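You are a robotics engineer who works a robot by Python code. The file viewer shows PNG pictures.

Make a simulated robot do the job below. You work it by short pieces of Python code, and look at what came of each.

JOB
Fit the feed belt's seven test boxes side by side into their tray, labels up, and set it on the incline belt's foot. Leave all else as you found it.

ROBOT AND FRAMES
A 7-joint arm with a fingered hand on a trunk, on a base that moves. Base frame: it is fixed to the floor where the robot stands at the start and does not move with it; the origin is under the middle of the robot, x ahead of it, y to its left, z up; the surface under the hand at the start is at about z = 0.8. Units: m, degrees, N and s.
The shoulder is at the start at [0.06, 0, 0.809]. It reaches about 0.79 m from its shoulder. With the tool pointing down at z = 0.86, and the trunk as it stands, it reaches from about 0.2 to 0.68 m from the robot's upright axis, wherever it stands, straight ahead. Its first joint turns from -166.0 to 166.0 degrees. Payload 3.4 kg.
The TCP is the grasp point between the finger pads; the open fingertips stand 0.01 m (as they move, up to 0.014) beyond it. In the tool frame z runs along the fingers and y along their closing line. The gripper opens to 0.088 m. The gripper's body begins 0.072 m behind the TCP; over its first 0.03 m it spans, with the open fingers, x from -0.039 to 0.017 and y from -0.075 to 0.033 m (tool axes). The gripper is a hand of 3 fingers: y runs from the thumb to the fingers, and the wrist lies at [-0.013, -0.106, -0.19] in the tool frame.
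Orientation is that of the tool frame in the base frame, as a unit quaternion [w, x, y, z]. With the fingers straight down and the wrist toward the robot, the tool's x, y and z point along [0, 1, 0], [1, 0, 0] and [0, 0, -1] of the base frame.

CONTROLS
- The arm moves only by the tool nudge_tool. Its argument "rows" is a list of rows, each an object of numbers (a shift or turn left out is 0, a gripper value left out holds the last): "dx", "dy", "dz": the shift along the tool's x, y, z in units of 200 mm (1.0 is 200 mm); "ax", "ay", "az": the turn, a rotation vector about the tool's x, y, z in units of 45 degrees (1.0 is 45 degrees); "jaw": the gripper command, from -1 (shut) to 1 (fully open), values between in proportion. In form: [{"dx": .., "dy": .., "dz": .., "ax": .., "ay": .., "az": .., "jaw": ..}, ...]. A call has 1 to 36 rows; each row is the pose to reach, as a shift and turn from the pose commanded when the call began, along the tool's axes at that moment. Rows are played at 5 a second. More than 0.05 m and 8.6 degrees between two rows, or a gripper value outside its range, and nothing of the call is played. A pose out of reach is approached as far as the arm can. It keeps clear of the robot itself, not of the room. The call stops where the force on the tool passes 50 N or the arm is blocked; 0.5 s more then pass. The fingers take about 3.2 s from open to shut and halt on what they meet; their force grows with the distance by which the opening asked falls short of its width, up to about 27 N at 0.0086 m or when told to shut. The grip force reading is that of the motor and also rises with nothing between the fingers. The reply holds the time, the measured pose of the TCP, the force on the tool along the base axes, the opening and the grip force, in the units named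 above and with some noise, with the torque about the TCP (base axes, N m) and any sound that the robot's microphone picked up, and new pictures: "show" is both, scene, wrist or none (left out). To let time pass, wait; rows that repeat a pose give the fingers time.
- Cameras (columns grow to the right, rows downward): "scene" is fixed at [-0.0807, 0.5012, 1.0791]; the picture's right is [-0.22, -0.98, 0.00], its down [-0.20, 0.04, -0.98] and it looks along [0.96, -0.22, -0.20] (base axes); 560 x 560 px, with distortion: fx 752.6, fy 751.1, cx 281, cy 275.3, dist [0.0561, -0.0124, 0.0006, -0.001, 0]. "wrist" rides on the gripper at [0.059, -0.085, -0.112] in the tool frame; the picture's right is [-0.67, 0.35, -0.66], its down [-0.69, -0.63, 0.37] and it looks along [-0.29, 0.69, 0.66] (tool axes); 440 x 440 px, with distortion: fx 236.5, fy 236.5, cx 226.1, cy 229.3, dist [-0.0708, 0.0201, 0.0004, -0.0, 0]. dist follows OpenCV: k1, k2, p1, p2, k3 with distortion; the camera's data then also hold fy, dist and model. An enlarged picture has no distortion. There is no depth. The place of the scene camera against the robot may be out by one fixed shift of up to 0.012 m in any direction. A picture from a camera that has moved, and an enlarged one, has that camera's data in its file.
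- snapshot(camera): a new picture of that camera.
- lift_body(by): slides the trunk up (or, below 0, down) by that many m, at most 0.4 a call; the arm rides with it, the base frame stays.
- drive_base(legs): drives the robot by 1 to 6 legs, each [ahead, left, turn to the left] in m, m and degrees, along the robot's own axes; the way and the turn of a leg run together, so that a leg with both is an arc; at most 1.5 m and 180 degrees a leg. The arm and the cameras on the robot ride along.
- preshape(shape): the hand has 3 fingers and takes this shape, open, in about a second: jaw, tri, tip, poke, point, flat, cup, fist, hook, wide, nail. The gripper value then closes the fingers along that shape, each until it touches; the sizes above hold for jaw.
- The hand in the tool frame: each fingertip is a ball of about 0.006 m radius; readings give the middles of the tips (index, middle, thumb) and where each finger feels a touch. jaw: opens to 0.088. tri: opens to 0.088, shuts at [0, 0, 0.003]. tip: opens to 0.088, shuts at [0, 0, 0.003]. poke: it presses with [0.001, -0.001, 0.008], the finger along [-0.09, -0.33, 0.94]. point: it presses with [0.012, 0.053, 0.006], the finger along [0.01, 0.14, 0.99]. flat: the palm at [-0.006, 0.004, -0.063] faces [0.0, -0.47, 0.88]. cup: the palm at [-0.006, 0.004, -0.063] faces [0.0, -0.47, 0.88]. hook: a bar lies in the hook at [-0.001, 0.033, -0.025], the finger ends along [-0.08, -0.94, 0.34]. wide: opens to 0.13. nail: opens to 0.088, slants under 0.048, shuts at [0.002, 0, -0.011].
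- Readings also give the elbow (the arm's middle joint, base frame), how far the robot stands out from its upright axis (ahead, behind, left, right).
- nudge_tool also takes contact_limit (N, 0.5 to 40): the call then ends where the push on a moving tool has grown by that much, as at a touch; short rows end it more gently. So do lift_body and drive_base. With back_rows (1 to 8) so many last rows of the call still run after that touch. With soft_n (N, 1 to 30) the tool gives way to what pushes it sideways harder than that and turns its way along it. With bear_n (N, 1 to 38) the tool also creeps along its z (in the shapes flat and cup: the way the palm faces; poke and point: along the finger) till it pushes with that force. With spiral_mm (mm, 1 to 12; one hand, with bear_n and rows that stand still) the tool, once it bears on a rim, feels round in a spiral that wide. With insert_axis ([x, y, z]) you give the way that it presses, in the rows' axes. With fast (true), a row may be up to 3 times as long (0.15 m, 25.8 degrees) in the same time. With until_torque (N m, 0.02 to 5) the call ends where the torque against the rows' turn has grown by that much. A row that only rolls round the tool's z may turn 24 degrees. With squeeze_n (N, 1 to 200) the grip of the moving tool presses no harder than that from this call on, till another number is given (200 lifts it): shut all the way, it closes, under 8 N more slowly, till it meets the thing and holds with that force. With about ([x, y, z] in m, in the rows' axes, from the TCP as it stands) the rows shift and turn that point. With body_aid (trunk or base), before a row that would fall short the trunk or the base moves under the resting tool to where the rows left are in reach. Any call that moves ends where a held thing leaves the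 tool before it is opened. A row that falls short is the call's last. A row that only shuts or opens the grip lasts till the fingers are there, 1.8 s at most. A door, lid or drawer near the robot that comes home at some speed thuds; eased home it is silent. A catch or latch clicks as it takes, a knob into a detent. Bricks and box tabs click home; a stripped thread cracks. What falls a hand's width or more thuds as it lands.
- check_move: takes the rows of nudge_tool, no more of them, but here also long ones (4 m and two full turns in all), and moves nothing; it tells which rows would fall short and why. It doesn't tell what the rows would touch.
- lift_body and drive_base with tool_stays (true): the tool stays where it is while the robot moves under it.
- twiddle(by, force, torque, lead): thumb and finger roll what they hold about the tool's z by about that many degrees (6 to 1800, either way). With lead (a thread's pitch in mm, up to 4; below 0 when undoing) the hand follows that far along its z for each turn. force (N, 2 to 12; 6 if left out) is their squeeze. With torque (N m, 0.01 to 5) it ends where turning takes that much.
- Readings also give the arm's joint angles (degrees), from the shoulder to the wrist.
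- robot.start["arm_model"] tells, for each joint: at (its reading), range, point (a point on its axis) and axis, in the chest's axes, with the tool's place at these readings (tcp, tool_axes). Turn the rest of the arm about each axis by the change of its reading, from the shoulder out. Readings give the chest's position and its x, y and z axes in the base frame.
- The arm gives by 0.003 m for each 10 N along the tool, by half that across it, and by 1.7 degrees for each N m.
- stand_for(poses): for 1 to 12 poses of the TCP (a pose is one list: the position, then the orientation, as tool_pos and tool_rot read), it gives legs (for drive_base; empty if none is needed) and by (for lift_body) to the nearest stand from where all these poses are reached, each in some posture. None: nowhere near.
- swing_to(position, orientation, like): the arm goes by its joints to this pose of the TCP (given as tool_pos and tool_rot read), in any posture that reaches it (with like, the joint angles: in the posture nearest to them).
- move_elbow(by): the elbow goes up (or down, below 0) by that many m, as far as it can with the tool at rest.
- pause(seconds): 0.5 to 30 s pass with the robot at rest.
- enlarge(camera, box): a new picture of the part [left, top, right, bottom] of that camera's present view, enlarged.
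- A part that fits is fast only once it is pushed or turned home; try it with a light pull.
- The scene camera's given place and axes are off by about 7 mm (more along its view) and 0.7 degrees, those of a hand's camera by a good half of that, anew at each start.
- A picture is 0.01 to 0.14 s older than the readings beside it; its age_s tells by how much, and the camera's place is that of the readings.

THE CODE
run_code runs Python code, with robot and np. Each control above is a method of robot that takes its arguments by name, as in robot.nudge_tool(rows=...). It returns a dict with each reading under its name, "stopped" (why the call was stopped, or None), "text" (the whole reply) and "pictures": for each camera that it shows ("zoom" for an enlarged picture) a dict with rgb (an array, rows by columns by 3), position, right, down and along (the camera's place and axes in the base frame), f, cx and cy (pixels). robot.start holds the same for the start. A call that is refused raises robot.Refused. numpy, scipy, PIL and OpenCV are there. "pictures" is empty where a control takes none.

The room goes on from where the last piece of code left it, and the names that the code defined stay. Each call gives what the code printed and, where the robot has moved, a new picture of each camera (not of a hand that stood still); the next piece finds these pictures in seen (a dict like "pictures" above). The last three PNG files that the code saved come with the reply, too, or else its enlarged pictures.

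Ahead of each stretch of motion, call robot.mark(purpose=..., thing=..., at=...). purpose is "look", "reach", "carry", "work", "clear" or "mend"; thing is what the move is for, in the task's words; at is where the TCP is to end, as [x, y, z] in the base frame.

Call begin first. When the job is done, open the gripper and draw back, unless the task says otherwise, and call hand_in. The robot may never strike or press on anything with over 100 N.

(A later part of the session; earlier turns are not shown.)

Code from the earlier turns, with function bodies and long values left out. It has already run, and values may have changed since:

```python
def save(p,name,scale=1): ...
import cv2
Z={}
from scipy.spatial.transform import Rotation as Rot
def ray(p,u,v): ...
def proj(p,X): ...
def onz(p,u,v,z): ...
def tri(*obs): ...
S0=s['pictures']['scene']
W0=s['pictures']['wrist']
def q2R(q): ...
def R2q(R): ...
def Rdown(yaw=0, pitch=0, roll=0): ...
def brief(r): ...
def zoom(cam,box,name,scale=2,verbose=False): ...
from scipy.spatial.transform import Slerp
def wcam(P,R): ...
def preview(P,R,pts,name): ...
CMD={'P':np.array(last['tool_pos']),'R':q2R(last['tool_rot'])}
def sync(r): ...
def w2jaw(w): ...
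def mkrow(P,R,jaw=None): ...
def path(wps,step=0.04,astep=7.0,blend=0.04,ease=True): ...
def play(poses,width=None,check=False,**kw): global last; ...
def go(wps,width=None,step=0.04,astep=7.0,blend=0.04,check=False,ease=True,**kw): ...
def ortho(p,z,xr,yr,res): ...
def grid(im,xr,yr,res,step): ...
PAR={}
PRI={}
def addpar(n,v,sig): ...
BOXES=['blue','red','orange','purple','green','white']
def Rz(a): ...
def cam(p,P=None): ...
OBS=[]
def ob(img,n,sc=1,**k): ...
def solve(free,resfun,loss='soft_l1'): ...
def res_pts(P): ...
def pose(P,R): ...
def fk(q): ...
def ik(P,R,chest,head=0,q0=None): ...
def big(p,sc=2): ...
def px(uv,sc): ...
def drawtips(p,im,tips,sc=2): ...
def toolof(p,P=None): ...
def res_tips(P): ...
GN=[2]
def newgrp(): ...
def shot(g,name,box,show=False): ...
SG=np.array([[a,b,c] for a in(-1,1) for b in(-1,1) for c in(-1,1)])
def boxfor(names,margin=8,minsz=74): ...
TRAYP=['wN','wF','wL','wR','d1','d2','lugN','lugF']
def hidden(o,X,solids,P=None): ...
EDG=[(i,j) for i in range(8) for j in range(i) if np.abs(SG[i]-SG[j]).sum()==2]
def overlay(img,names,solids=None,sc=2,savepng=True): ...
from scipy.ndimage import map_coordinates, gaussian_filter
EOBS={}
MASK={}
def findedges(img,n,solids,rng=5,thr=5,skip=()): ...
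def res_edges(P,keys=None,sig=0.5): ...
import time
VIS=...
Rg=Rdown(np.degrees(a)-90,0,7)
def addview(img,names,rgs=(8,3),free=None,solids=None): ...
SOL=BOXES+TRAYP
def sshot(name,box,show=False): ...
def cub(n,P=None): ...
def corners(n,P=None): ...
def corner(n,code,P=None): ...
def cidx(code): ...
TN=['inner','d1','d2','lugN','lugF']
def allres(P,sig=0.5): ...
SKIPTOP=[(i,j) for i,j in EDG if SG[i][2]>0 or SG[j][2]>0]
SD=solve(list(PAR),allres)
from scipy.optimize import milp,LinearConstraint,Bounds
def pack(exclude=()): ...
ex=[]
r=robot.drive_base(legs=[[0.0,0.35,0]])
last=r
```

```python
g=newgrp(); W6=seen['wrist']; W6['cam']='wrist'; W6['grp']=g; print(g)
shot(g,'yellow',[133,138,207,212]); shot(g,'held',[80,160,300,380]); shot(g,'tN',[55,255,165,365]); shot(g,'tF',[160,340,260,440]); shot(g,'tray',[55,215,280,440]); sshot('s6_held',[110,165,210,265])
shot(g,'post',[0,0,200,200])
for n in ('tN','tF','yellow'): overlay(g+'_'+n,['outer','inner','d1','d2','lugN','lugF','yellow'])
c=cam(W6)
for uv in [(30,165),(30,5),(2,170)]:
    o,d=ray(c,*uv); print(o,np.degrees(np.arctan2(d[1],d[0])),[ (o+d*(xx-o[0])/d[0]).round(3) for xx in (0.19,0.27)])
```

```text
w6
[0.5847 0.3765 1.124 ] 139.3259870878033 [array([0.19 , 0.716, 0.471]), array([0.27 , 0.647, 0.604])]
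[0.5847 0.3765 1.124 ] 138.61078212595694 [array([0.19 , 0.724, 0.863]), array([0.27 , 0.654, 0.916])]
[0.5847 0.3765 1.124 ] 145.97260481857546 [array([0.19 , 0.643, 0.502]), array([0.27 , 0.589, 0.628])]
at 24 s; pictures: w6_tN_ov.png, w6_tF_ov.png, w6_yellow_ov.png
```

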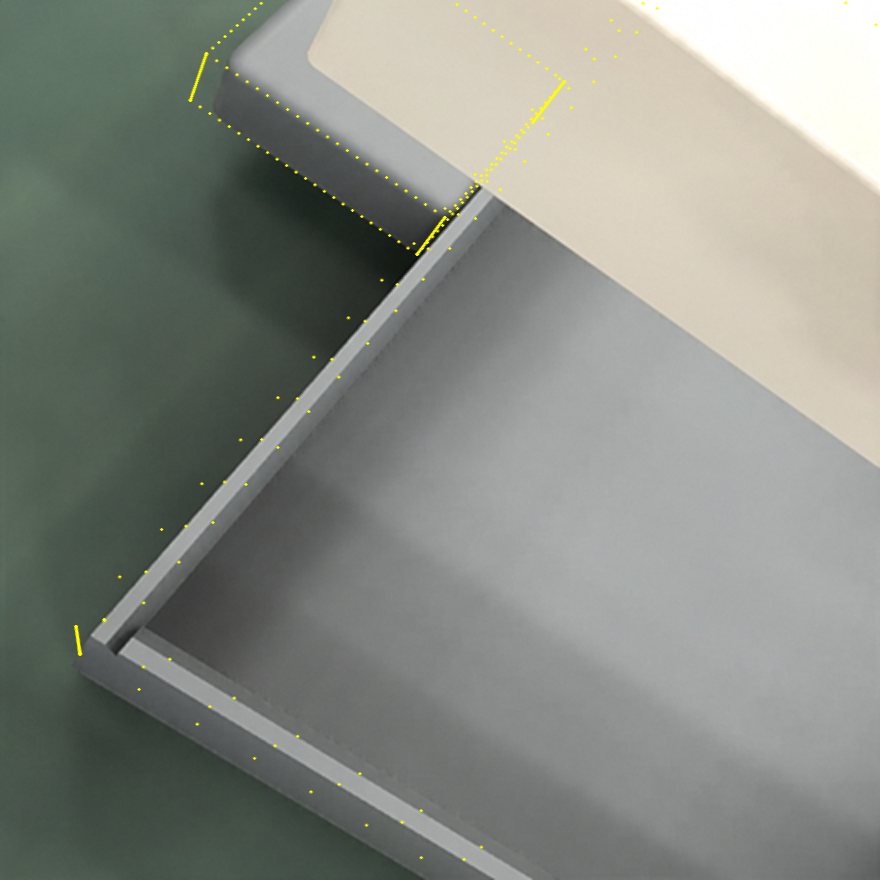

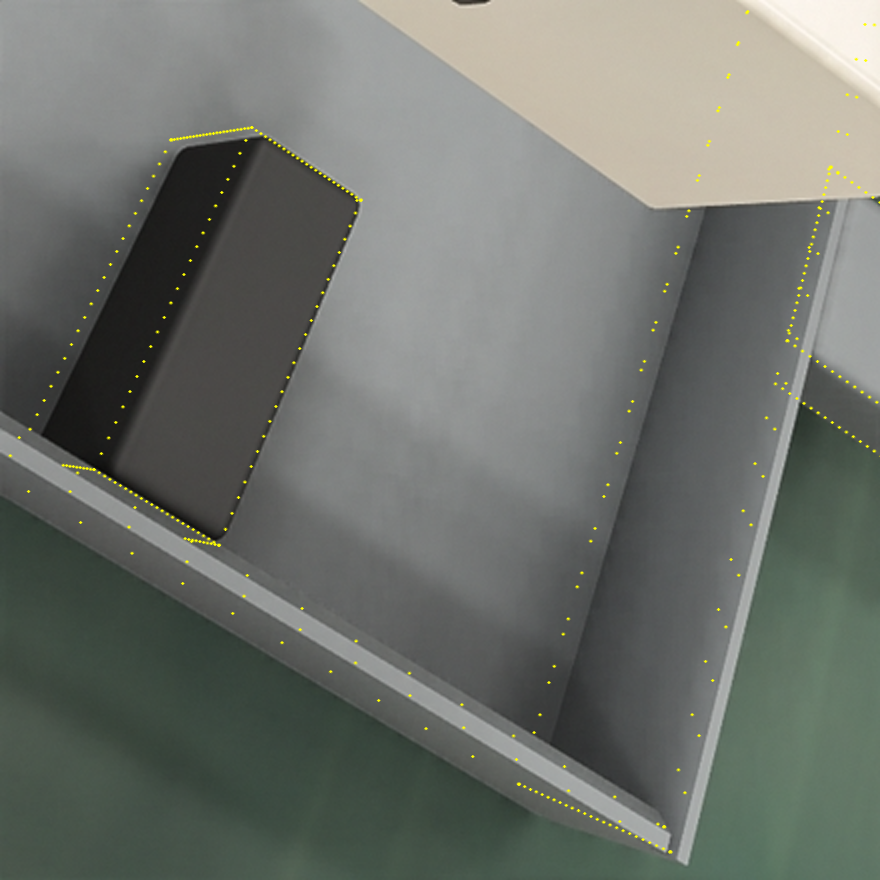

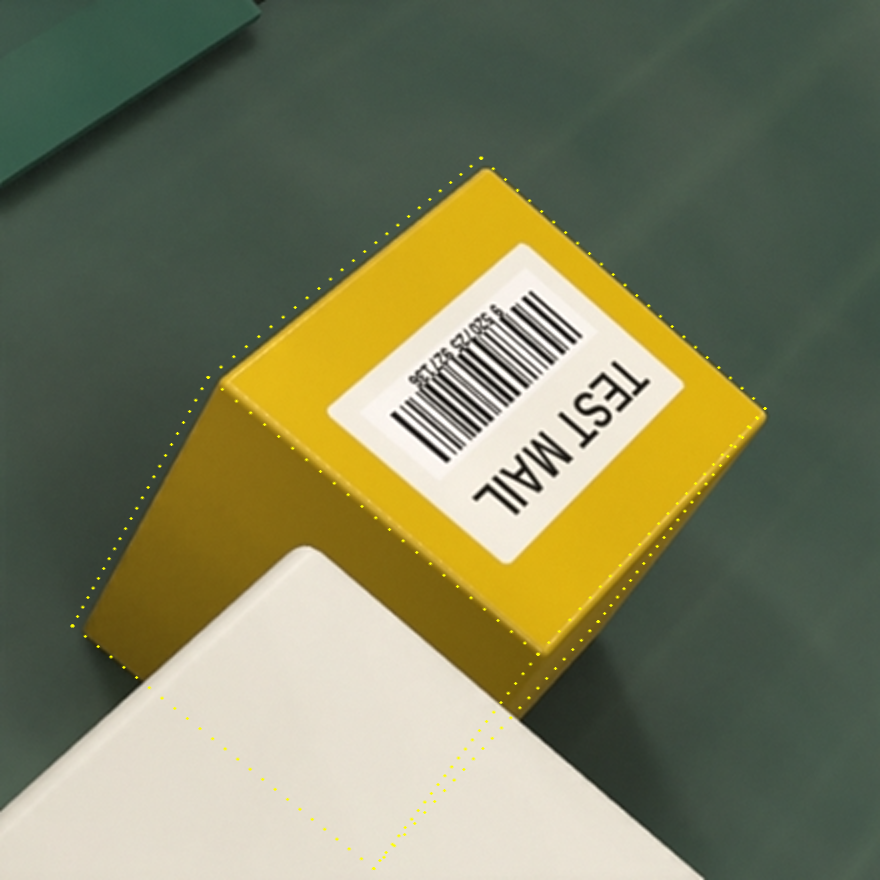

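```python
addpar('rad',[.0008,.002,.0025],[.0005,.001,.001])
def trayframe(tag='',P=None):
    P=P or PAR; tp_=P['tray'+tag]
    if len(tp_)==3: return np.array([tp_[0],tp_[1],P['zb'][0]]),Rz(tp_[2])
    return tp_[:3],Rz(tp_[3])@cv2.Rodrigues(np.array([tp_[4],tp_[5],0.]))[0]
_cub2=cub
def cub(n,P=None):
    P=P or PAR; base,_,tag=n.partition('@')
    if base in('wN','wF','wL','wR'):
        o,R=trayframe(tag,P); L,W,H,t,fl,dr=P['tdim']; hh=H-fl; a=dr/hh; sg=1 if base[1] in 'FL' else -1
        if base[1] in 'NF': c,h,rv=[sg*(L+dr+t)/2,0,fl+hh/2],[t/2,W/2+t+P['wext'][0],hh/2],[0,sg*a,0]
        else: c,h,rv=[0,sg*(W+dr+t)/2,fl+hh/2],[L/2+P['wext'][1],t/2,hh/2],[-sg*a,0,0]
        return o+R@c,R@cv2.Rodrigues(np.array(rv,float))[0],np.array(h)
    return _cub2(n,P)
addpar('wext',[.002,0],[.002,.002])
def radius(n,P): 
    b=n.partition('@')[0]
    return P['rad'][0] if b in BOXES else P['rad'][1] if b in('d1','d2') else P['rad'][2] if b[:3]=='lug' else 0
def edgeoff(n,i,j,campos):
    c,R,h=cub(n); ax=np.argmax(np.abs(SG[i]-SG[j])); k1,k2=[k for k in range(3) if k!=ax]
    v=(campos-c)@R-SG[i]*h; a,b=v[k1]*SG[i][k1],v[k2]*SG[i][k2]
    m=np.array([1,1])/np.sqrt(2) if a*b>0 else np.abs([b,a])/np.hypot(a,b)
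    o=np.zeros(3); o[k1]=(m[0]-1)*SG[i][k1]; o[k2]=(m[1]-1)*SG[i][k2]; return o,a*b>0
def findedges(img,n,solids,rng=5,thr=5,skip=None):
    p=Z[img]; c=cam(p); I=gaussian_filter(np.asarray(p['rgb']).astype(float),(0.7,0.7,0)); C0=corners(n); R=cub(n)[1]; out=[]; Hh=I.shape[0]; base=n.partition('@')[0]
    UV=proj(c,C0)
    for i,j in EDG:
        if skip and (i,j) in skip: continue
        if base=='inner' and (SG[i][2]>0 or SG[j][2]>0): continue
        if base in('wN','wF','wL','wR') and (SG[i][2]<0 or SG[j][2]<0): continue
        eo,inner=edgeoff(n,i,j,c['position']); C=C0+radius(n,PAR)*(R@eo)
        if min((C[[i,j]]-c['position'])@c['along'])<0.02: continue
        a,b=proj(c,C[[i,j]]); ln=np.linalg.norm(b-a)
        if ln<15: continue
        t=(b-a)/ln; nn=np.array([-t[1],t[0]])
        # nearest parallel visible edge limits the search
        rg=rng
        for k,l in EDG:
            if (k,l)!=(i,j) and (SG[k]-SG[l]==SG[i]-SG[j]).all() and base!='inner' and not hidden(c['position'],(C0[[k]]+C0[[l]])/2,[n])[0]:
                rg=min(rg,abs(((UV[k]+UV[l])/2-(UV[i]+UV[j])/2)@nn)*0.6)
        if rg<1.5: continue
        ts=np.linspace(.1,.9,int(np.clip(ln/8,4,30)))[:,None]
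        X=(C[i]+ts*(C[j]-C[i]))[~hidden(c['position'],C0[i]+ts*(C0[j]-C0[i]),solids)]
        if not len(X): continue
        got=[]
        for uv in proj(c,X):
            if uv.min()<rg+3 or uv.max()>Hh-rg-4: continue
            if img in MASK and MASK[img][int(uv[1]),int(uv[0])]: continue
            ds=np.arange(-rg-1,rg+1.01,0.5); G=uv+ds[:,None,None]*nn+np.arange(-3,4)[None,:,None]*t
            pr=np.stack([map_coordinates(I[...,k],[G[...,1],G[...,0]],order=1,mode='nearest').mean(1) for k in range(3)],1)
            g=np.linalg.norm(pr[2:]-pr[:-2],axis=1); k=g.argmax()
            if g[k]<thr or k in(0,len(g)-1): continue
            got.append(uv+(ds[k+1]+0.25*(g[k-1]-g[k+1])/(g[k-1]-2*g[k]+g[k+1]-1e-9))*nn)
        if len(got)>=3: out.append((i,j,np.array(got),eo,2.0 if (inner and radius(n,PAR)>0) else 1.0))
    EOBS[(img,n)]=out
def res_edges(P,keys=None,sig=0.5):
    keys=list(EOBS) if keys is None else keys
    cs={i:cam(Z[i],P) for i in set(k[0] for k in keys)}; ns=set(k[1] for k in keys); Cs={n:(corners(n,P),cub(n,P)[1]*radius(n,P)) for n in ns}; o=[np.zeros(0)]
    for k in keys:
        E=EOBS[k]
        if not E: continue
        C,Rr=Cs[k[1]]; offs=np.array([e[3] for e in E])@Rr.T
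        A=proj(cs[k[0]],C[[e[0] for e in E]]+offs); B=proj(cs[k[0]],C[[e[1] for e in E]]+offs); T=B-A; T/=np.linalg.norm(T,axis=1)[:,None]
        for e,a,t in zip(E,A,T):
            d=e[2]-a; o.append((d[:,1]*t[0]-d[:,0]*t[1])/(sig*e[4]*max(1,np.sqrt(len(d)/4))))
    return np.concatenate(o)
# generous mask of the hand in the full wrist picture
HAND=np.array([(210,222),(250,185),(300,165),(440,190),(440,440),(385,380),(325,305),(262,348),(205,360),(165,372),(152,345),(180,298),(225,285),(240,262),(215,250)],float)
def handmask(img,poly=HAND):
    p=Z[img]; w=dict(p); w.update(f=236.5,fy=236.5,cx=226.1,cy=229.3,dist=W0['dist'])
    uv=np.array([proj(p,o+d)[0] for o,d in (ray(w,*q) for q in poly)])
    m=np.zeros((440,440),np.uint8); cv2.fillPoly(m,[uv.astype(np.int32)],1); MASK[img]=m>0
def setinst(name,c,R):
    e=Rot.from_matrix(R); yaw=np.arctan2(R[1,0],R[0,0]); rv=cv2.Rodrigues(Rz(yaw).T@R)[0].ravel()
    addpar(name,[*c,yaw,rv[0],rv[1]],[.02,.02,.02,.2,.1,.1])
# held white: initial guess from the grasp
cw,Rw,_=cub('white'); HELD=(Rg.inv().apply(cw-np.array([.8067,-.3153,.8389])),Rg.as_matrix().T@Rw)
t,M=toolof(Z['w6_held']); setinst('white@6',t+M@HELD[0],M@HELD[1])
for i_ in ['w4_white','w6_held','w6_tray','w5_d1']: handmask(i_)
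OBS[:]=[o for o in OBS if o[1] not in('outer','inner')]
ob('w6_yellow','yellow',2,NL=(486,166),FL=(768,416),FR=(544,656),NR=(221,380),NRb=(82,635))
ob('w6_tF','wF',2,FR=(688,865),NR=(677,859)); ob('w6_tF','wR',2,FR=(667,851),FL=(671,835))
ob('w6_tN','wN',2,NR=(90,636),FR=(104,645)); ob('w6_tN','wR',2,NR=(118,654),NL=(133,637))
ob('s_t1','wL',2,FR=(199,175),NR=(97,942),NL=(69,944)); ob('s_t1','wN',2,NL=(66,962)); ob('s_t1','wF',2,FL=(180,165))
ob('s_t2','wR',2,FL=(648,179),NL=(1002,871),NR=(1027,869)); ob('s_t2','wN',2,NR=(1034,884)); ob('s_t2','wF',2,FR=(661,168))
ob('w5_yellow','wN',2,NL=(441,687),FL=(448,695)); ob('w5_yellow','wL',2,NL=(456,702))
ob('w1_tray','wN',2,NR=(418,699)); ob('w1_tray','wF',2,FR=(819,444),FL=(514,140)); ob('w_tray','wN',NR=(227,223)); ob('w_tray','wF',FR=(403,156))
solve(['w6'],lambda P:res_pts(P)/5); solve(['w6','tdim','tray','wext','yellow'],lambda P:res_pts(P)/1)
TN=['inner','d1','d2','lugN','lugF','wN','wF','wL','wR']
VIS.update({i_:TN for i_ in ['s_t1','s_t2','s_t3','w_tray','w1_tray','w5_d1','w6_tN','w6_tF']}); VIS['w5_tray']=TN+['blue']; VIS['w5_yellow']=['yellow','wN','wL','lugN']; VIS['w6_yellow']=['yellow']; VIS['w4_white']=['white']
addview('w6_held',['white@6'],(10,5,3),['white@6'],['white@6'])
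VIS['w6_held']=['white@6']; VIS['s6_held']=['white@6']
EOBS.clear(); t0=time.time()
for rg in (6,3):
    for img,ns in VIS.items():
        for n in ns: findedges(img,n,SOL+(['white@6'] if '6' in img else []),rg)
    SD=solve(list(PAR),lambda P:np.r_[res_pts(P)/1.5,res_tips(P)/1.5,res_edges(P,sig=0.5 if rg>3 else 0.35)])
print(time.time()-t0,res_edges(PAR,sig=.35).std())
for n in PAR: print(n,PAR[n],SD[n])
for n in ('w6_tN','w6_tF','w5_d1'): overlay(n,TN,TRAYP)
```

```text
43.1074903011322 1.0351193329397477
wrist [ 0.0028  0.0023  0.007  -0.0043 -0.0011  0.0047] [0.0003 0.0002 0.0004 0.0009 0.0009 0.0009]
scene [-0.0007 -0.0036  0.0029  0.0053  0.0009  0.0033] [0.0006 0.0004 0.0007 0.0002 0.0008 0.0003]
zb [0.8008] [0.0005]
w0 [ 0.0003  0.0003 -0.0004 -0.0012  0.0012  0.001 ] [0.0003 0.0003 0.0002 0.0008 0.0009 0.0008]
w1 [-0.0004 -0.0001  0.0007  0.0015  0.0003  0.0021] [0.0003 0.0003 0.0003 0.0009 0.0009 0.0008]
w2 [-0.0001  0.0001  0.0003 -0.0016  0.0001 -0.0007] [0.0003 0.0003 0.0003 0.001  0.0009 0.0008]
blue [0.5624 0.317  0.0301 0.0929 0.0558 0.0652] [0.0003 0.0003 0.001  0.0001 0.0001 0.0001]
red [0.7228 0.3218 0.0307 0.0845 0.053  0.0527] [0.0004 0.0003 0.0013 0.0002 0.0001 0.0001]
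orange [0.7248 0.2516 0.0246 0.0625 0.0427 0.0487] [0.0004 0.0003 0.0018 0.0003 0.0001 0.0001]
purple [ 0.5368 -0.1003 -0.0055  0.0425  0.0752  0.0571] [0.0003 0.0003 0.0015 0.0001 0.0001 0.0001]
green [ 0.5365 -0.32    0.0224  0.0374  0.1024  0.045 ] [0.0004 0.0004 0.0009 0.0001 0.0001 0.0001]
white [ 0.8061 -0.3134  0.0353  0.1195  0.0475  0.0408] [0.0004 0.0005 0.001  0.0001 0.0001 0.0001]
tray [0.6879 0.4916 0.0293] [0.0005 0.0004 0.0008]
d1 [-0.0115  0.0477  0.0248  0.0553  0.0329] [0.0001 0.     0.0002 0.0001 0.0001]
d2 [ 0.0224 -0.0528  0.0204  0.0453  0.0329] [0.0001 0.0001 0.0001 0.0001 0.0001]
lug [0.0406 0.0279 0.0153 0.0361] [0.0001 0.     0.0001 0.0001]
w3 [ 0.0008  0.0001 -0.0012 -0.0014  0.0002 -0.0012] [0.0004 0.0004 0.0003 0.0011 0.001  0.0008]
w4 [-0.0008  0.0001 -0.0001 -0.0003  0.0001 -0.0019] [0.0005 0.0004 0.0003 0.0014 0.0017 0.0013]
w5 [ 0.0011 -0.0007  0.0003 -0.001   0.0013 -0.0017] [0.0003 0.0004 0.0003 0.0009 0.001  0.0008]
yellow [0.5322 0.668  0.0288 0.0528 0.0682 0.0569] [0.0005 0.0006 0.0013 0.0001 0.0001 0.0001]
tdim [0.2207 0.151  0.0374 0.0021 0.0028 0.0018] [0.0002 0.0002 0.0001 0.     0.0001 0.    ]
w6 [-0.0007  0.0003  0.0002  0.0005  0.0019  0.0012] [0.0004 0.0004 0.0002 0.0009 0.001  0.0008]
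rad [0.     0.0022 0.0002] [0.0001 0.0001 0.0001]
wext [ 0.0018 -0.0002] [0.0001 0.0002]
white@6 [ 0.6213  0.4567  0.9926 -3.1135  0.0005 -0.0089] [0.0004 0.0004 0.0004 0.0009 0.001  0.0004]
at 24 s; pictures: w6_tN_ov.png, w6_tF_ov.png, w5_d1_ov.png
```

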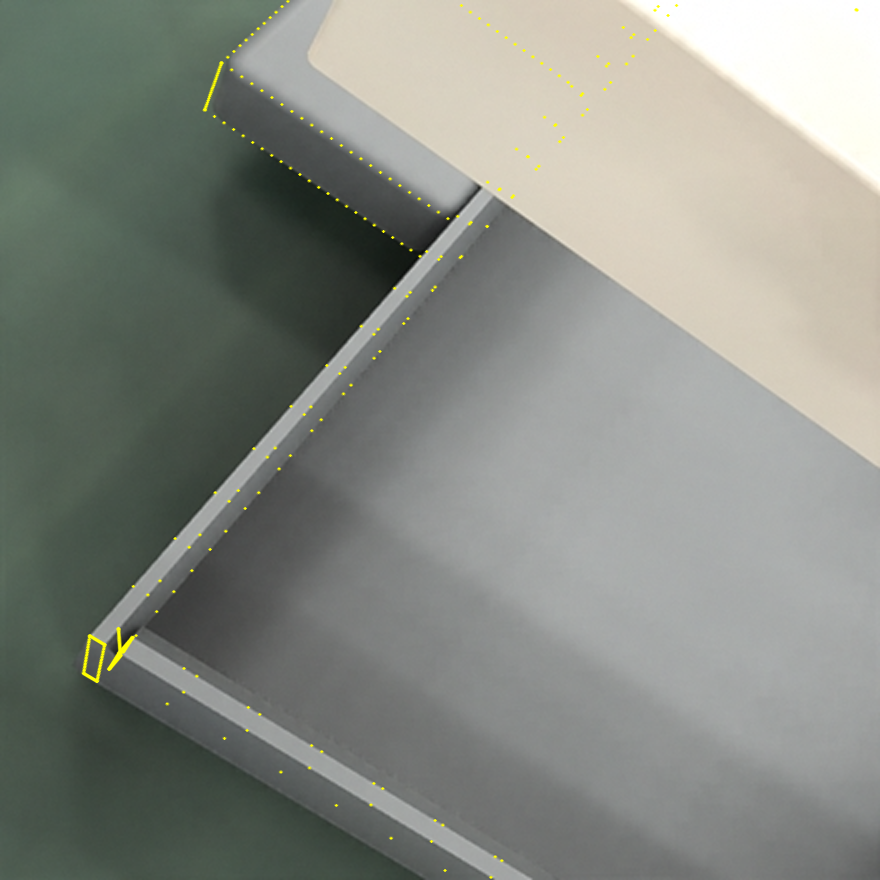

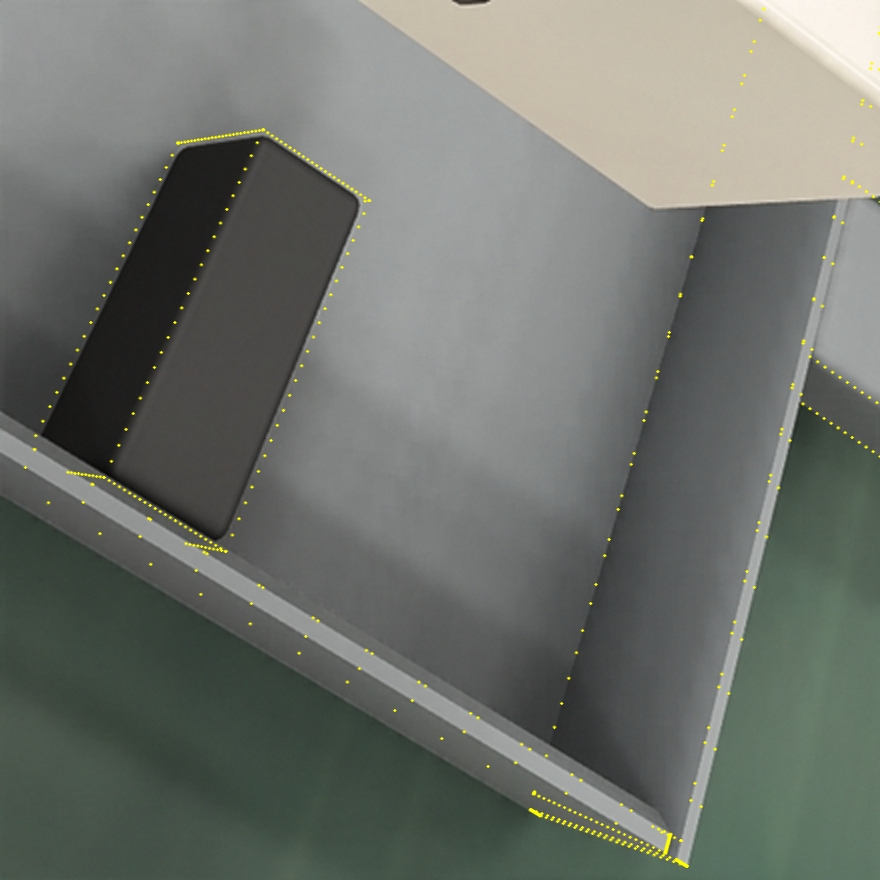

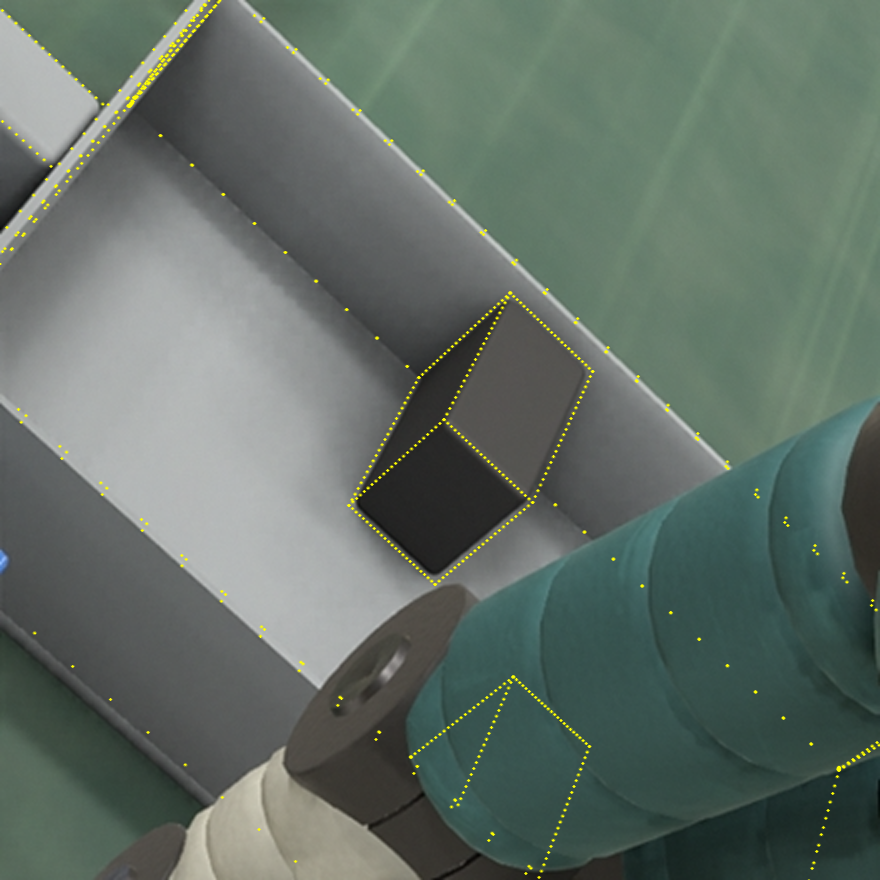

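```python
import pickle
CAL={k:v.copy() for k,v in PAR.items()}; EOBS_CAL=dict(EOBS)
SLOT=dict(white=(9.2,-5.05,0),green=(91.25,23.8,0),yellow=(36.7,48.3,90),blue=(-82.05,-28.45,90),orange=(-20.5,-53.35,0),red=(-67.8,48.3,0),purple=(72.25,-53.4,90))
PLACED=[]
def relpose(inst):
    o,Rt_=trayframe(); c,R,h=cub(inst); d=Rt_.T@(c-o); Rr=Rt_.T@R
    yaw=(np.degrees(np.arctan2(Rr[1,0],Rr[0,0]))+45)%90-45
    Cb=(corners(inst)-o)@Rt_*1000; bot=Cb[SG[:,2]<0]
    print('%-10s bottom centre u,v,z=%s yaw %.2f lean(u,v) %s  u[%.1f %.1f] v[%.1f %.1f] top %.1f'%(inst,bot.mean(0).round(1),yaw,np.degrees(Rr[:2,2]).round(2),Cb[:,0].min(),Cb[:,0].max(),Cb[:,1].min(),Cb[:,1].max(),Cb[:,2].max()))
def target(inst,above,du=0,dv=0):
    "commanded TCP pose that puts the held box over its slot, bottom `above` the tray floor"
    n=inst.partition('@')[0]; o,Rt_=trayframe(); c,R,h=cub(inst); u,v,a=SLOT[n]
    cands=[Rt_@Rz(np.radians(a+k)) for k in(0,180)]
    if n in TURN and max(np.trace(k.T@R) for k in cands)<2.5: Rd=max(cands,key=lambda k:np.trace(k.T@Rz(np.radians(TURN[n]))@R))
    else: Rd=max(cands,key=lambda k:np.trace(k.T@R))
    cd=o+Rt_@np.array([(u+du)/1000,(v+dv)/1000,PAR['tdim'][4]+above+h[2]]); D=Rd@R.T; P0,R0_=MCMD
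    return cd+D@(P0-c),Rot.from_matrix(D)*R0_
TURN={}
def spheremask(img,t,M,tips):
    c=cam(Z[img]); n=np.asarray(Z[img]['rgb']).shape[0]; m=np.zeros((n,n),np.uint8)
    ch=[[(*f,.008),(f[0],f[1]+.008,-.012,.011),(f[0],max(f[1]+.004,.042),-.03,.014),(f[0],.025,-.065,.016),(0,-.03,-.1,.025)] for f in tips[:2]]
    f=tips[2]; ch.append([(*f,.0095),(0,f[1]-.002,-.02,.011),(0,f[1]+.003,-.05,.014),(0,-.02,-.085,.022)])
    for k in ch:
        k=np.array(k)
        for a,b in zip(k[:-1],k[1:]):
            for u in np.linspace(0,1,6):
                q=a+u*(b-a); X=t+M@q[:3]; uv=proj(c,X)[0]; cv2.circle(m,(int(uv[0]),int(uv[1])),int(q[3]*c['f']/((X-c['position'])@c['along'])),1,-1)
    MASK[img]=m>0
def prune(keys):
    for k in keys:
        out=[]
        for i,j,pts,eo,w in EOBS[k]:
            best=None
            for a in range(len(pts)):
                for b in range(a+max(1,len(pts)//3),len(pts)):
                    t=pts[b]-pts[a]; t=t/np.hypot(*t); ok=np.abs((pts-pts[a])@[-t[1],t[0]])<0.6
                    if best is None or ok.sum()>best.sum(): best=ok
            if best is not None and best.sum()>=max(3,0.5*len(pts)): out.append((i,j,pts[best],eo,w))
        EOBS[k]=out
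def sboxfor(names,margin=6,minsz=94):
    uv=proj(cam(S0),np.vstack([corners(n) for n in names])); lo,hi=uv.min(0)-margin,uv.max(0)+margin
    if lo.min()<-10 or hi.max()>570: return None
    sz=max((hi-lo).max(),minsz); lo=np.clip((lo+hi)/2-sz/2,0,560-sz); return [lo[0],lo[1],lo[0]+sz,lo[1]+sz]
def reprior(n,sig): PRI[n]=(PAR[n].copy(),np.array(sig,float))
def fitall(vis,free,solids,rgs):
    for rg in rgs:
        keys=[]
        for img,ns in vis.items():
            for n in ns: findedges(img,n,solids,rg); keys.append((img,n))
        prune(keys); sd=solve(free,lambda P:res_edges(P,keys,sig=max(0.35,rg/6)))
    return sd,res_edges(PAR,keys,.35).std()
def measure(name=None,tray=True,scene=True,rgs=(8,4,2.5),show=True):
    global HELD,MCMD
    g=newgrp(); vis={}; free=[g]; inst=None; shown=[]
    t,M=np.array(last['tool_pos']),q2R(last['tool_rot']).as_matrix()
    objs=(TN+PLACED) if tray else []; solids=TRAYP+PLACED+[b for b in BOXES if b!=name and b+'@p' not in PLACED]
    if name:
        inst=name+'@'+g; setinst(inst,t+M@HELD[0],M@HELD[1]); free.append(inst); objs=objs+[inst]; solids=solids+[inst]
        i_=shot(g,'held',boxfor([inst],25)); handmask(i_); vis[i_]=objs
        fitall({i_:[inst]},[inst],solids,(10,5))
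    if tray:
        i_=shot(g,'tray',boxfor(['outer']+PLACED)); handmask(i_); vis[i_]=objs
        reprior('tray',[.002,.002,.02]); free.append('tray')
        for n in PLACED: reprior(n,[.001,.001,.0005,.015,.005,.005]); free.append(n)
    shown.append(i_)
    if scene:
        bxs=[('s1',[35,300,155,420]),('s2',[110,300,230,420])] if tray else []
        if inst and sboxfor([inst]): bxs.append(('sh',sboxfor([inst])))
        for k,bx in bxs: i_=sshot(g+'_'+k,bx); spheremask(i_,t,M,last['fingertips']); vis[i_]=objs; shown.append(i_)
    sd,rms=fitall(vis,free,solids,rgs)
    print(g,'rms %.2f'%rms,'pose corr',PAR[g],'tray',PAR['tray'])
    if tray:
        for n in PLACED: relpose(n)
    if inst:
        t,M=toolof(Z[g+'_held']); c,R,h=cub(inst); HELD=(M.T@(c-t),M.T@R); MCMD=(CMD['P'].copy(),CMD['R']); relpose(inst)
        print('slot',SLOT[name],'tips in box (x,y,depth)',[((R.T@(t+M@np.array(f)-c)-[0,0,h[2]])*1000).round(1) for f in last['fingertips']])
    if show:
        for i_ in ([shown[0],shown[-1]] if inst else shown): overlay(i_,objs,solids)
    return inst
t,M=toolof(Z['w6_held']); c,R,h=cub('white@6'); HELD=(M.T@(c-t),M.T@R); MCMD=(CMD['P'].copy(),CMD['R']); relpose('white@6')
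P1,R1=target('white@6',0.040); print(P1,ik(P1,R1,np.array(last['chest position']))[:2])
robot.mark(purpose='carry',thing='white test box',at=list(target('white@6',0.003)[0]))
r=go([(P1+[-.005,0,.04],R1),(P1,R1)],step=0.035); brief(r)
inst=measure('white')
```

```text
white@6    bottom centre u,v,z=[-67.8 -33.  171.4] yaw -0.07 lean(u,v) [0.51 0.03]  u[-127.6 -7.6] v[-56.8 -9.2] top 212.7
[0.6959 0.4871 0.8802] (array([ -3.8,  57. ,  22.5,  52.5,  19.6,  69.8, -80. ]), 0.0)
stopped None; clock 25.6; tool_pos [0.6969, 0.4867, 0.8792]; tool_rot [-0.056, -0.017, 0.998, -0.002]; ft_force [-0.5, 0.0, -0.3]; torque [-0.02, 0.0, 0.01]; grip_width 0.041; grasp_force 12.2; joint angles [-3.4, 57.5, 24.0, 52.2, 18.4, 69.7, -79.8]; elbow [0.4478, 0.276, 1.1265]; robot x, y, heading [0.1513, 0.2495, -0.3]; chest position [0.15, 0.249, 1.0086]; stands out [0.626, 0.263, 0.297, 0.272]; 
w7 rms 0.61 pose corr [ 0.0013  0.0006  0.0011  0.0048 -0.002   0.001 ] tray [0.6879 0.4916 0.0291]
white@w7   bottom centre u,v,z=[ 9.7 -4.8 41.1] yaw 0.78 lean(u,v) [-0.07 -0.55]  u[-50.4 69.8] v[-29.7 19.7] top 82.1
slot (9.2, -5.05, 0) tips in box (x,y,depth) [array([  4.6, -27.2,  -6.3]), array([-10.2, -28.1,  -8. ]), array([ 0. , 25.9, -6.6])]
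at 26 s; pictures: scene, wrist, w7_tray_ov.png, w7_sh_ov.png
```

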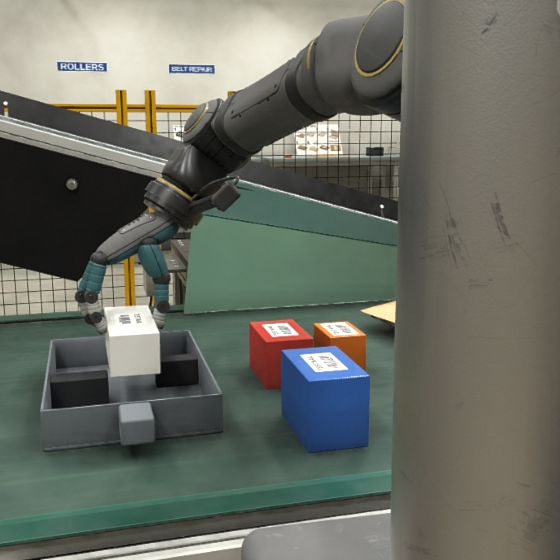

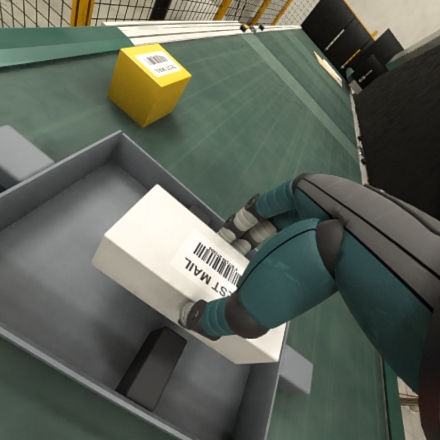

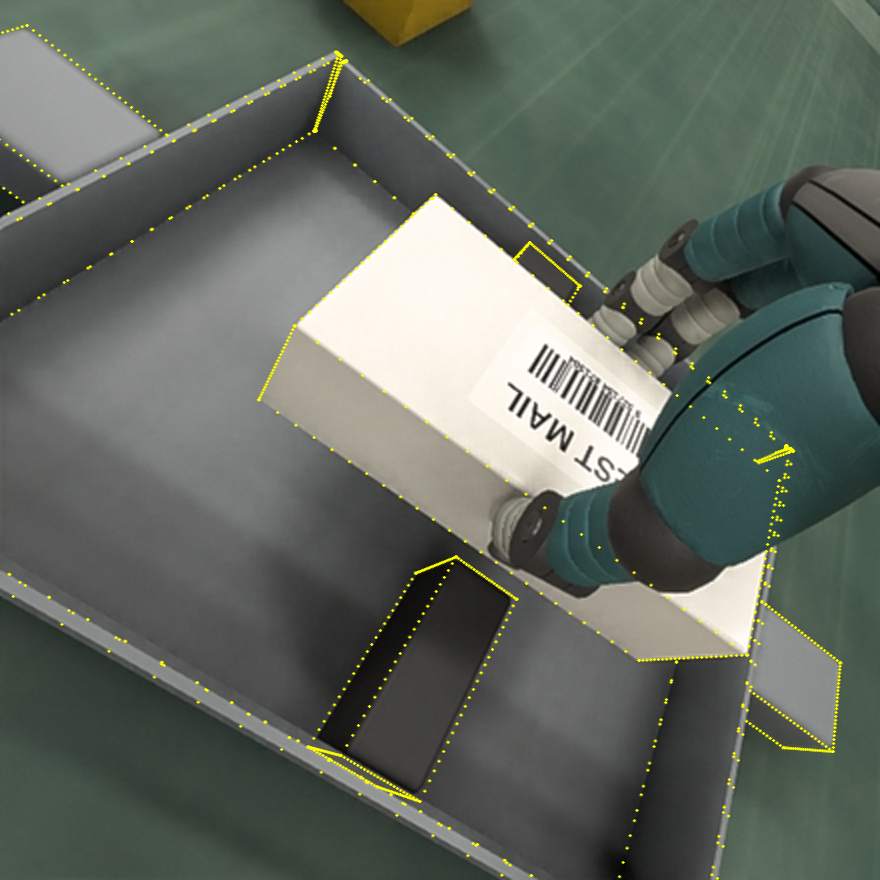

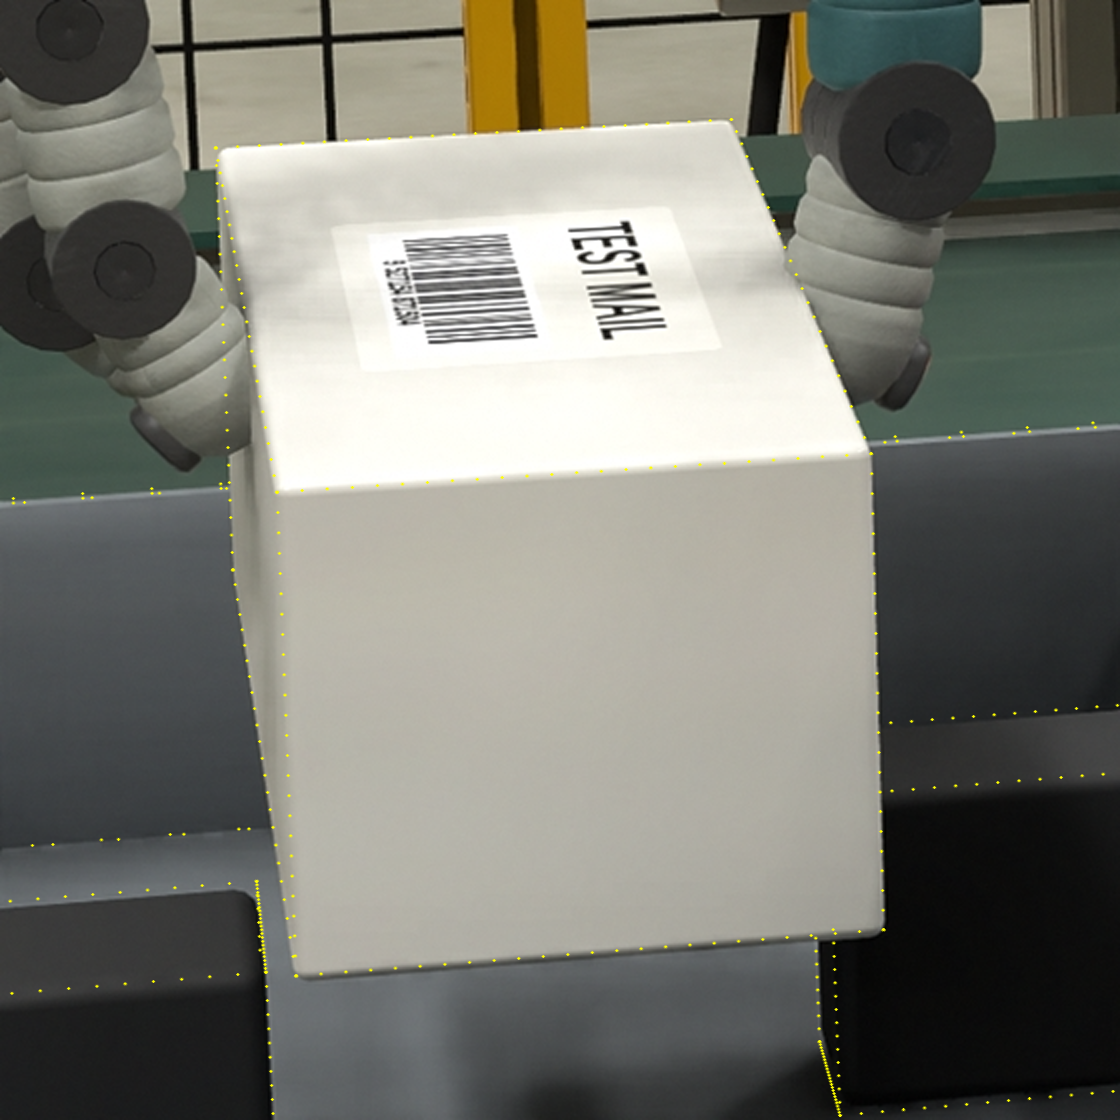

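```python
Pa,Ra=target(inst,0.034); Pb,Rb=target(inst,0.002)
robot.mark(purpose='carry',thing='white test box',at=list(Pb))
ps=[target(inst,h_) for h_ in (0.037,0.034,0.030,0.025,0.020,0.015,0.010,0.005,0.002)]
r=play(ps,contact_limit=3); brief(r)
inst=measure('white')
```

```text
stopped None; clock 28.1; tool_pos [0.6956, 0.4886, 0.8438]; tool_rot [-0.056, -0.007, 0.998, -0.005]; ft_force [1.3, 0.1, -0.8]; torque [-0.03, -0.02, 0.04]; grip_width 0.041; grasp_force 11.9; joint angles [-3.3, 59.8, 23.7, 54.8, 18.2, 65.1, -81.1]; elbow [0.4508, 0.2738, 1.1138]; robot x, y, heading [0.1514, 0.2494, -0.3]; chest position [0.15, 0.249, 1.0086]; stands out [0.623, 0.263, 0.298, 0.272]; 
w8 rms 1.03 pose corr [ 0.0001  0.0011 -0.0006  0.0038  0.0004  0.0008] tray [0.6879 0.4917 0.0295]
white@w8   bottom centre u,v,z=[ 8.8 -4.4  5.4] yaw -0.27 lean(u,v) [0.03 0.04]  u[-51.1 68.7] v[-28.4 19.7] top 46.2
slot (9.2, -5.05, 0) tips in box (x,y,depth) [array([  4.6, -27.1,  -6.2]), array([-10.2, -28.1,  -7.9]), array([ 0. , 25.9, -6.5])]
at 28 s; pictures: scene, wrist, w8_tray_ov.png, w8_sh_ov.png
```

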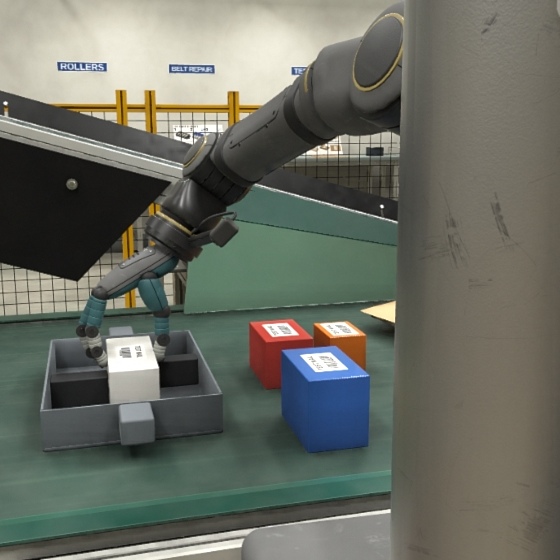

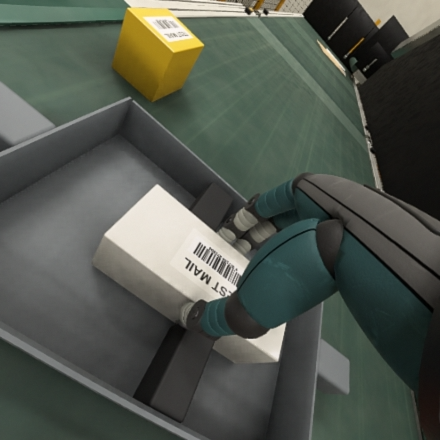

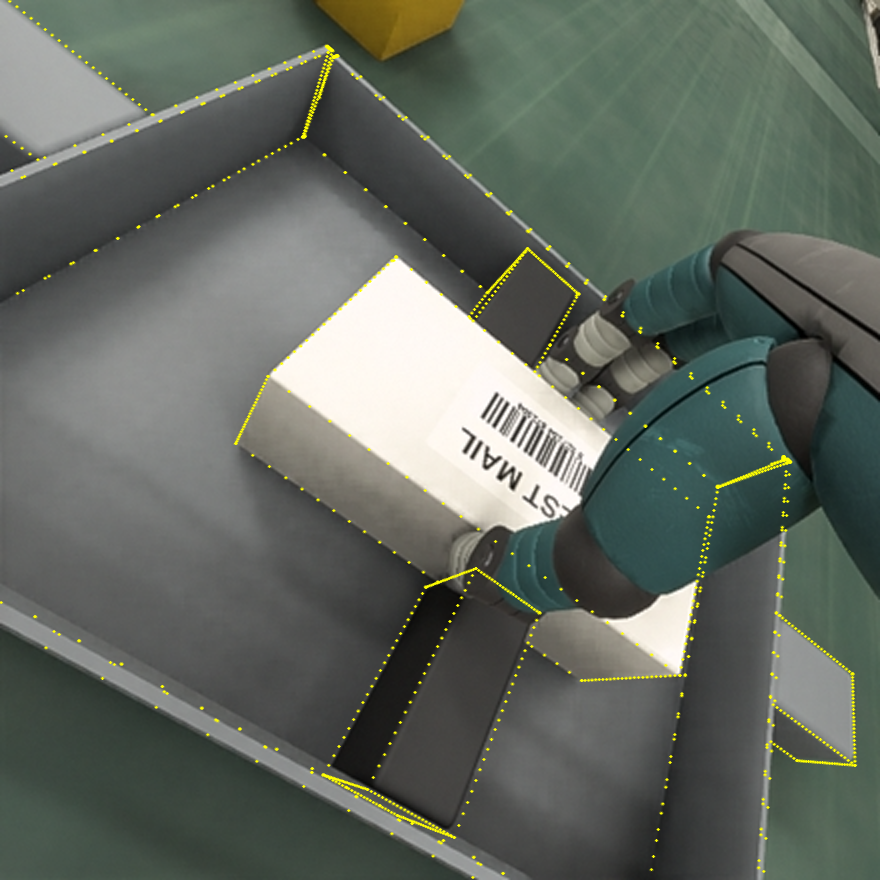

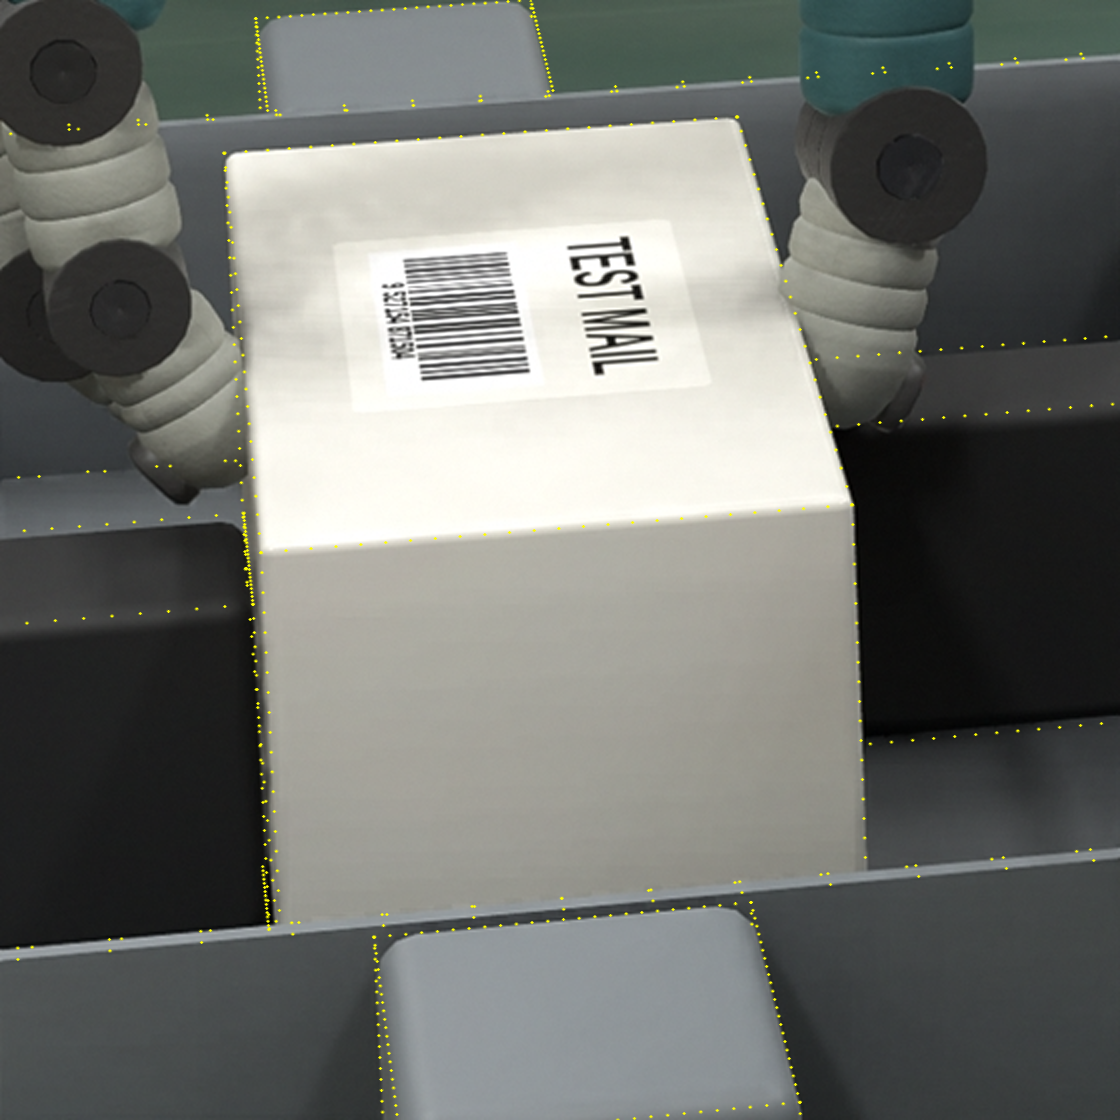

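```python
def release(inst,width,above=None,du=0,dv=0,gain=0.7):
    global last
    n=inst.partition('@')[0]; rows=[]; P,R=CMD['P'],CMD['R']
    if above is not None:
        P_,R_=target(inst,above,du,dv); P=P+gain*(P_-P); R=Slerp([0,1],Rot.concatenate([R,R_]))(gain); rows.append(mkrow(P,R))
    rows+=[mkrow(P,R,w2jaw(width))]*2
    robot.mark(purpose='clear',thing=n+' test box',at=list(P+[0,0,.05]))
    r=robot.nudge_tool(rows=rows); last=r; CMD['P'],CMD['R']=P,R
    c,Rb,h=cub(inst); c=c.copy(); c[2]=PAR['zb'][0]+PAR['tdim'][4]+h[2]; setinst(n+'@p',c,Rz(np.arctan2(Rb[1,0],Rb[0,0])))
    if n+'@p' not in PLACED: PLACED.append(n+'@p')
    print('released',r['stopped'],r['grip_width'],r['grasp_force'],r['ft_force'],r.get('touch'),[l for l in r['text'].split('\n') if 'sound' in l or 'hear' in l])
    return r
def grasp_pose(n,yawoff,depth=0.0035,off=(0,0)):
    x,y,a,L,W,H=PAR[n]; R=Rdown(np.degrees(a)+yawoff)
    return np.array([x,y,PAR['zb'][0]+H-depth])+Rz(a)@[off[0],off[1],0]+R.apply([0.001,0.0012,0]),R
r=release(inst,0.058,above=0.002)
if r['grasp_force']<2 and not r['stopped']:
    Pg,Rg=grasp_pose('orange',0,0.006)
    robot.mark(purpose='reach',thing='orange test box',at=list(Pg))
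    ps=path([(CMD['P']+[0,0,.06],CMD['R']),(Pg+[0,.02,.085],Rg),(Pg+[0,0,.035],Rg)])
    rows=[mkrow(P,R,w2jaw(0.058 if i<2 else 0.078)) for i,(P,R) in enumerate(ps)]
    r=robot.nudge_tool(rows=rows); last=r; CMD['P'],CMD['R']=ps[-1]; brief(r)
def remeasure(n):
    g=newgrp(); i_=shot(g,'pre',boxfor([n],20)); handmask(i_); old=PAR[n].copy()
    fitall({i_:[n]},[g],[b for b in BOXES if b+'@p' not in PLACED],(10,5,3))
    t,M=toolof(Z[i_]); c,R,h=cub(n)
    print(g,PAR[g],'tcp-cmd',(t-CMD['P']).round(4),'rot err',(Rot.from_matrix(M)*CMD['R'].inv()).as_rotvec(degrees=True).round(2),'tips',[((R.T@(t+M@np.array(f)-c)-[0,0,h[2]])*1000).round(1) for f in last['fingertips']])
    overlay(i_,[n]); return t-CMD['P']
def scenecheck(show=True):
    vis={}; t,M=np.array(last['tool_pos']),q2R(last['tool_rot']).as_matrix(); GN[0]+=1
    for k,bx in [('s1',[35,300,155,420]),('s2',[110,300,230,420]),('s3',[35,270,230,465])]:
        i_=sshot('c%d_'%GN[0]+k,bx); spheremask(i_,t,M,last['fingertips']); vis[i_]=TN+PLACED
    reprior('tray',[.002,.002,.02])
    for n in PLACED: reprior(n,[.001,.001,.0003,.015,.003,.003])
    print(fitall(vis,['tray']+PLACED,TRAYP+PLACED,(8,4,2.5))[1],PAR['tray'])
    for n in PLACED: relpose(n)
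    if show: overlay(i_,TN+PLACED,TRAYP+PLACED)
e=remeasure('orange'); scenecheck()
```

```text
released None 0.0585 0.0 [-1.2, -1.1, 0.3] None []
stopped None; clock 34.0; tool_pos [0.7282, 0.2543, 0.8775]; tool_rot [0.002, 0.699, 0.716, 0.0]; ft_force [0.0, 0.7, 0.1]; torque [-0.03, 0.02, -0.01]; grip_width 0.0781; grasp_force 0.1; joint angles [-3.8, 25.8, -5.7, 101.6, 13.4, 15.9, -13.9]; elbow [0.3532, 0.2544, 1.2288]; robot x, y, heading [0.1514, 0.2494, -0.3]; chest position [0.1497, 0.2487, 1.0086]; stands out [0.64, 0.263, 0.277, 0.272]; 
w9 [ 0.0005  0.0016  0.0012 -0.0036 -0.0008 -0.0009] tcp-cmd [ 0.0027  0.0016 -0.0003] rot err [-0.5  -0.08 -0.02] tips [array([47.9,  7.9, 24.6]), array([48.5, -7.6, 24.7]), array([-42.6,   2.4,  25.6])]
0.7972842416521327 [0.688  0.4917 0.0297]
white@p    bottom centre u,v,z=[ 6.2 -4.8  4.7] yaw -0.06 lean(u,v) [-0.14 -0.37]  u[-53.7 66.0] v[-28.8 19.0] top 45.8
at 34 s; pictures: scene, wrist, w9_pre_ov.png, c10_s3_ov.png
```

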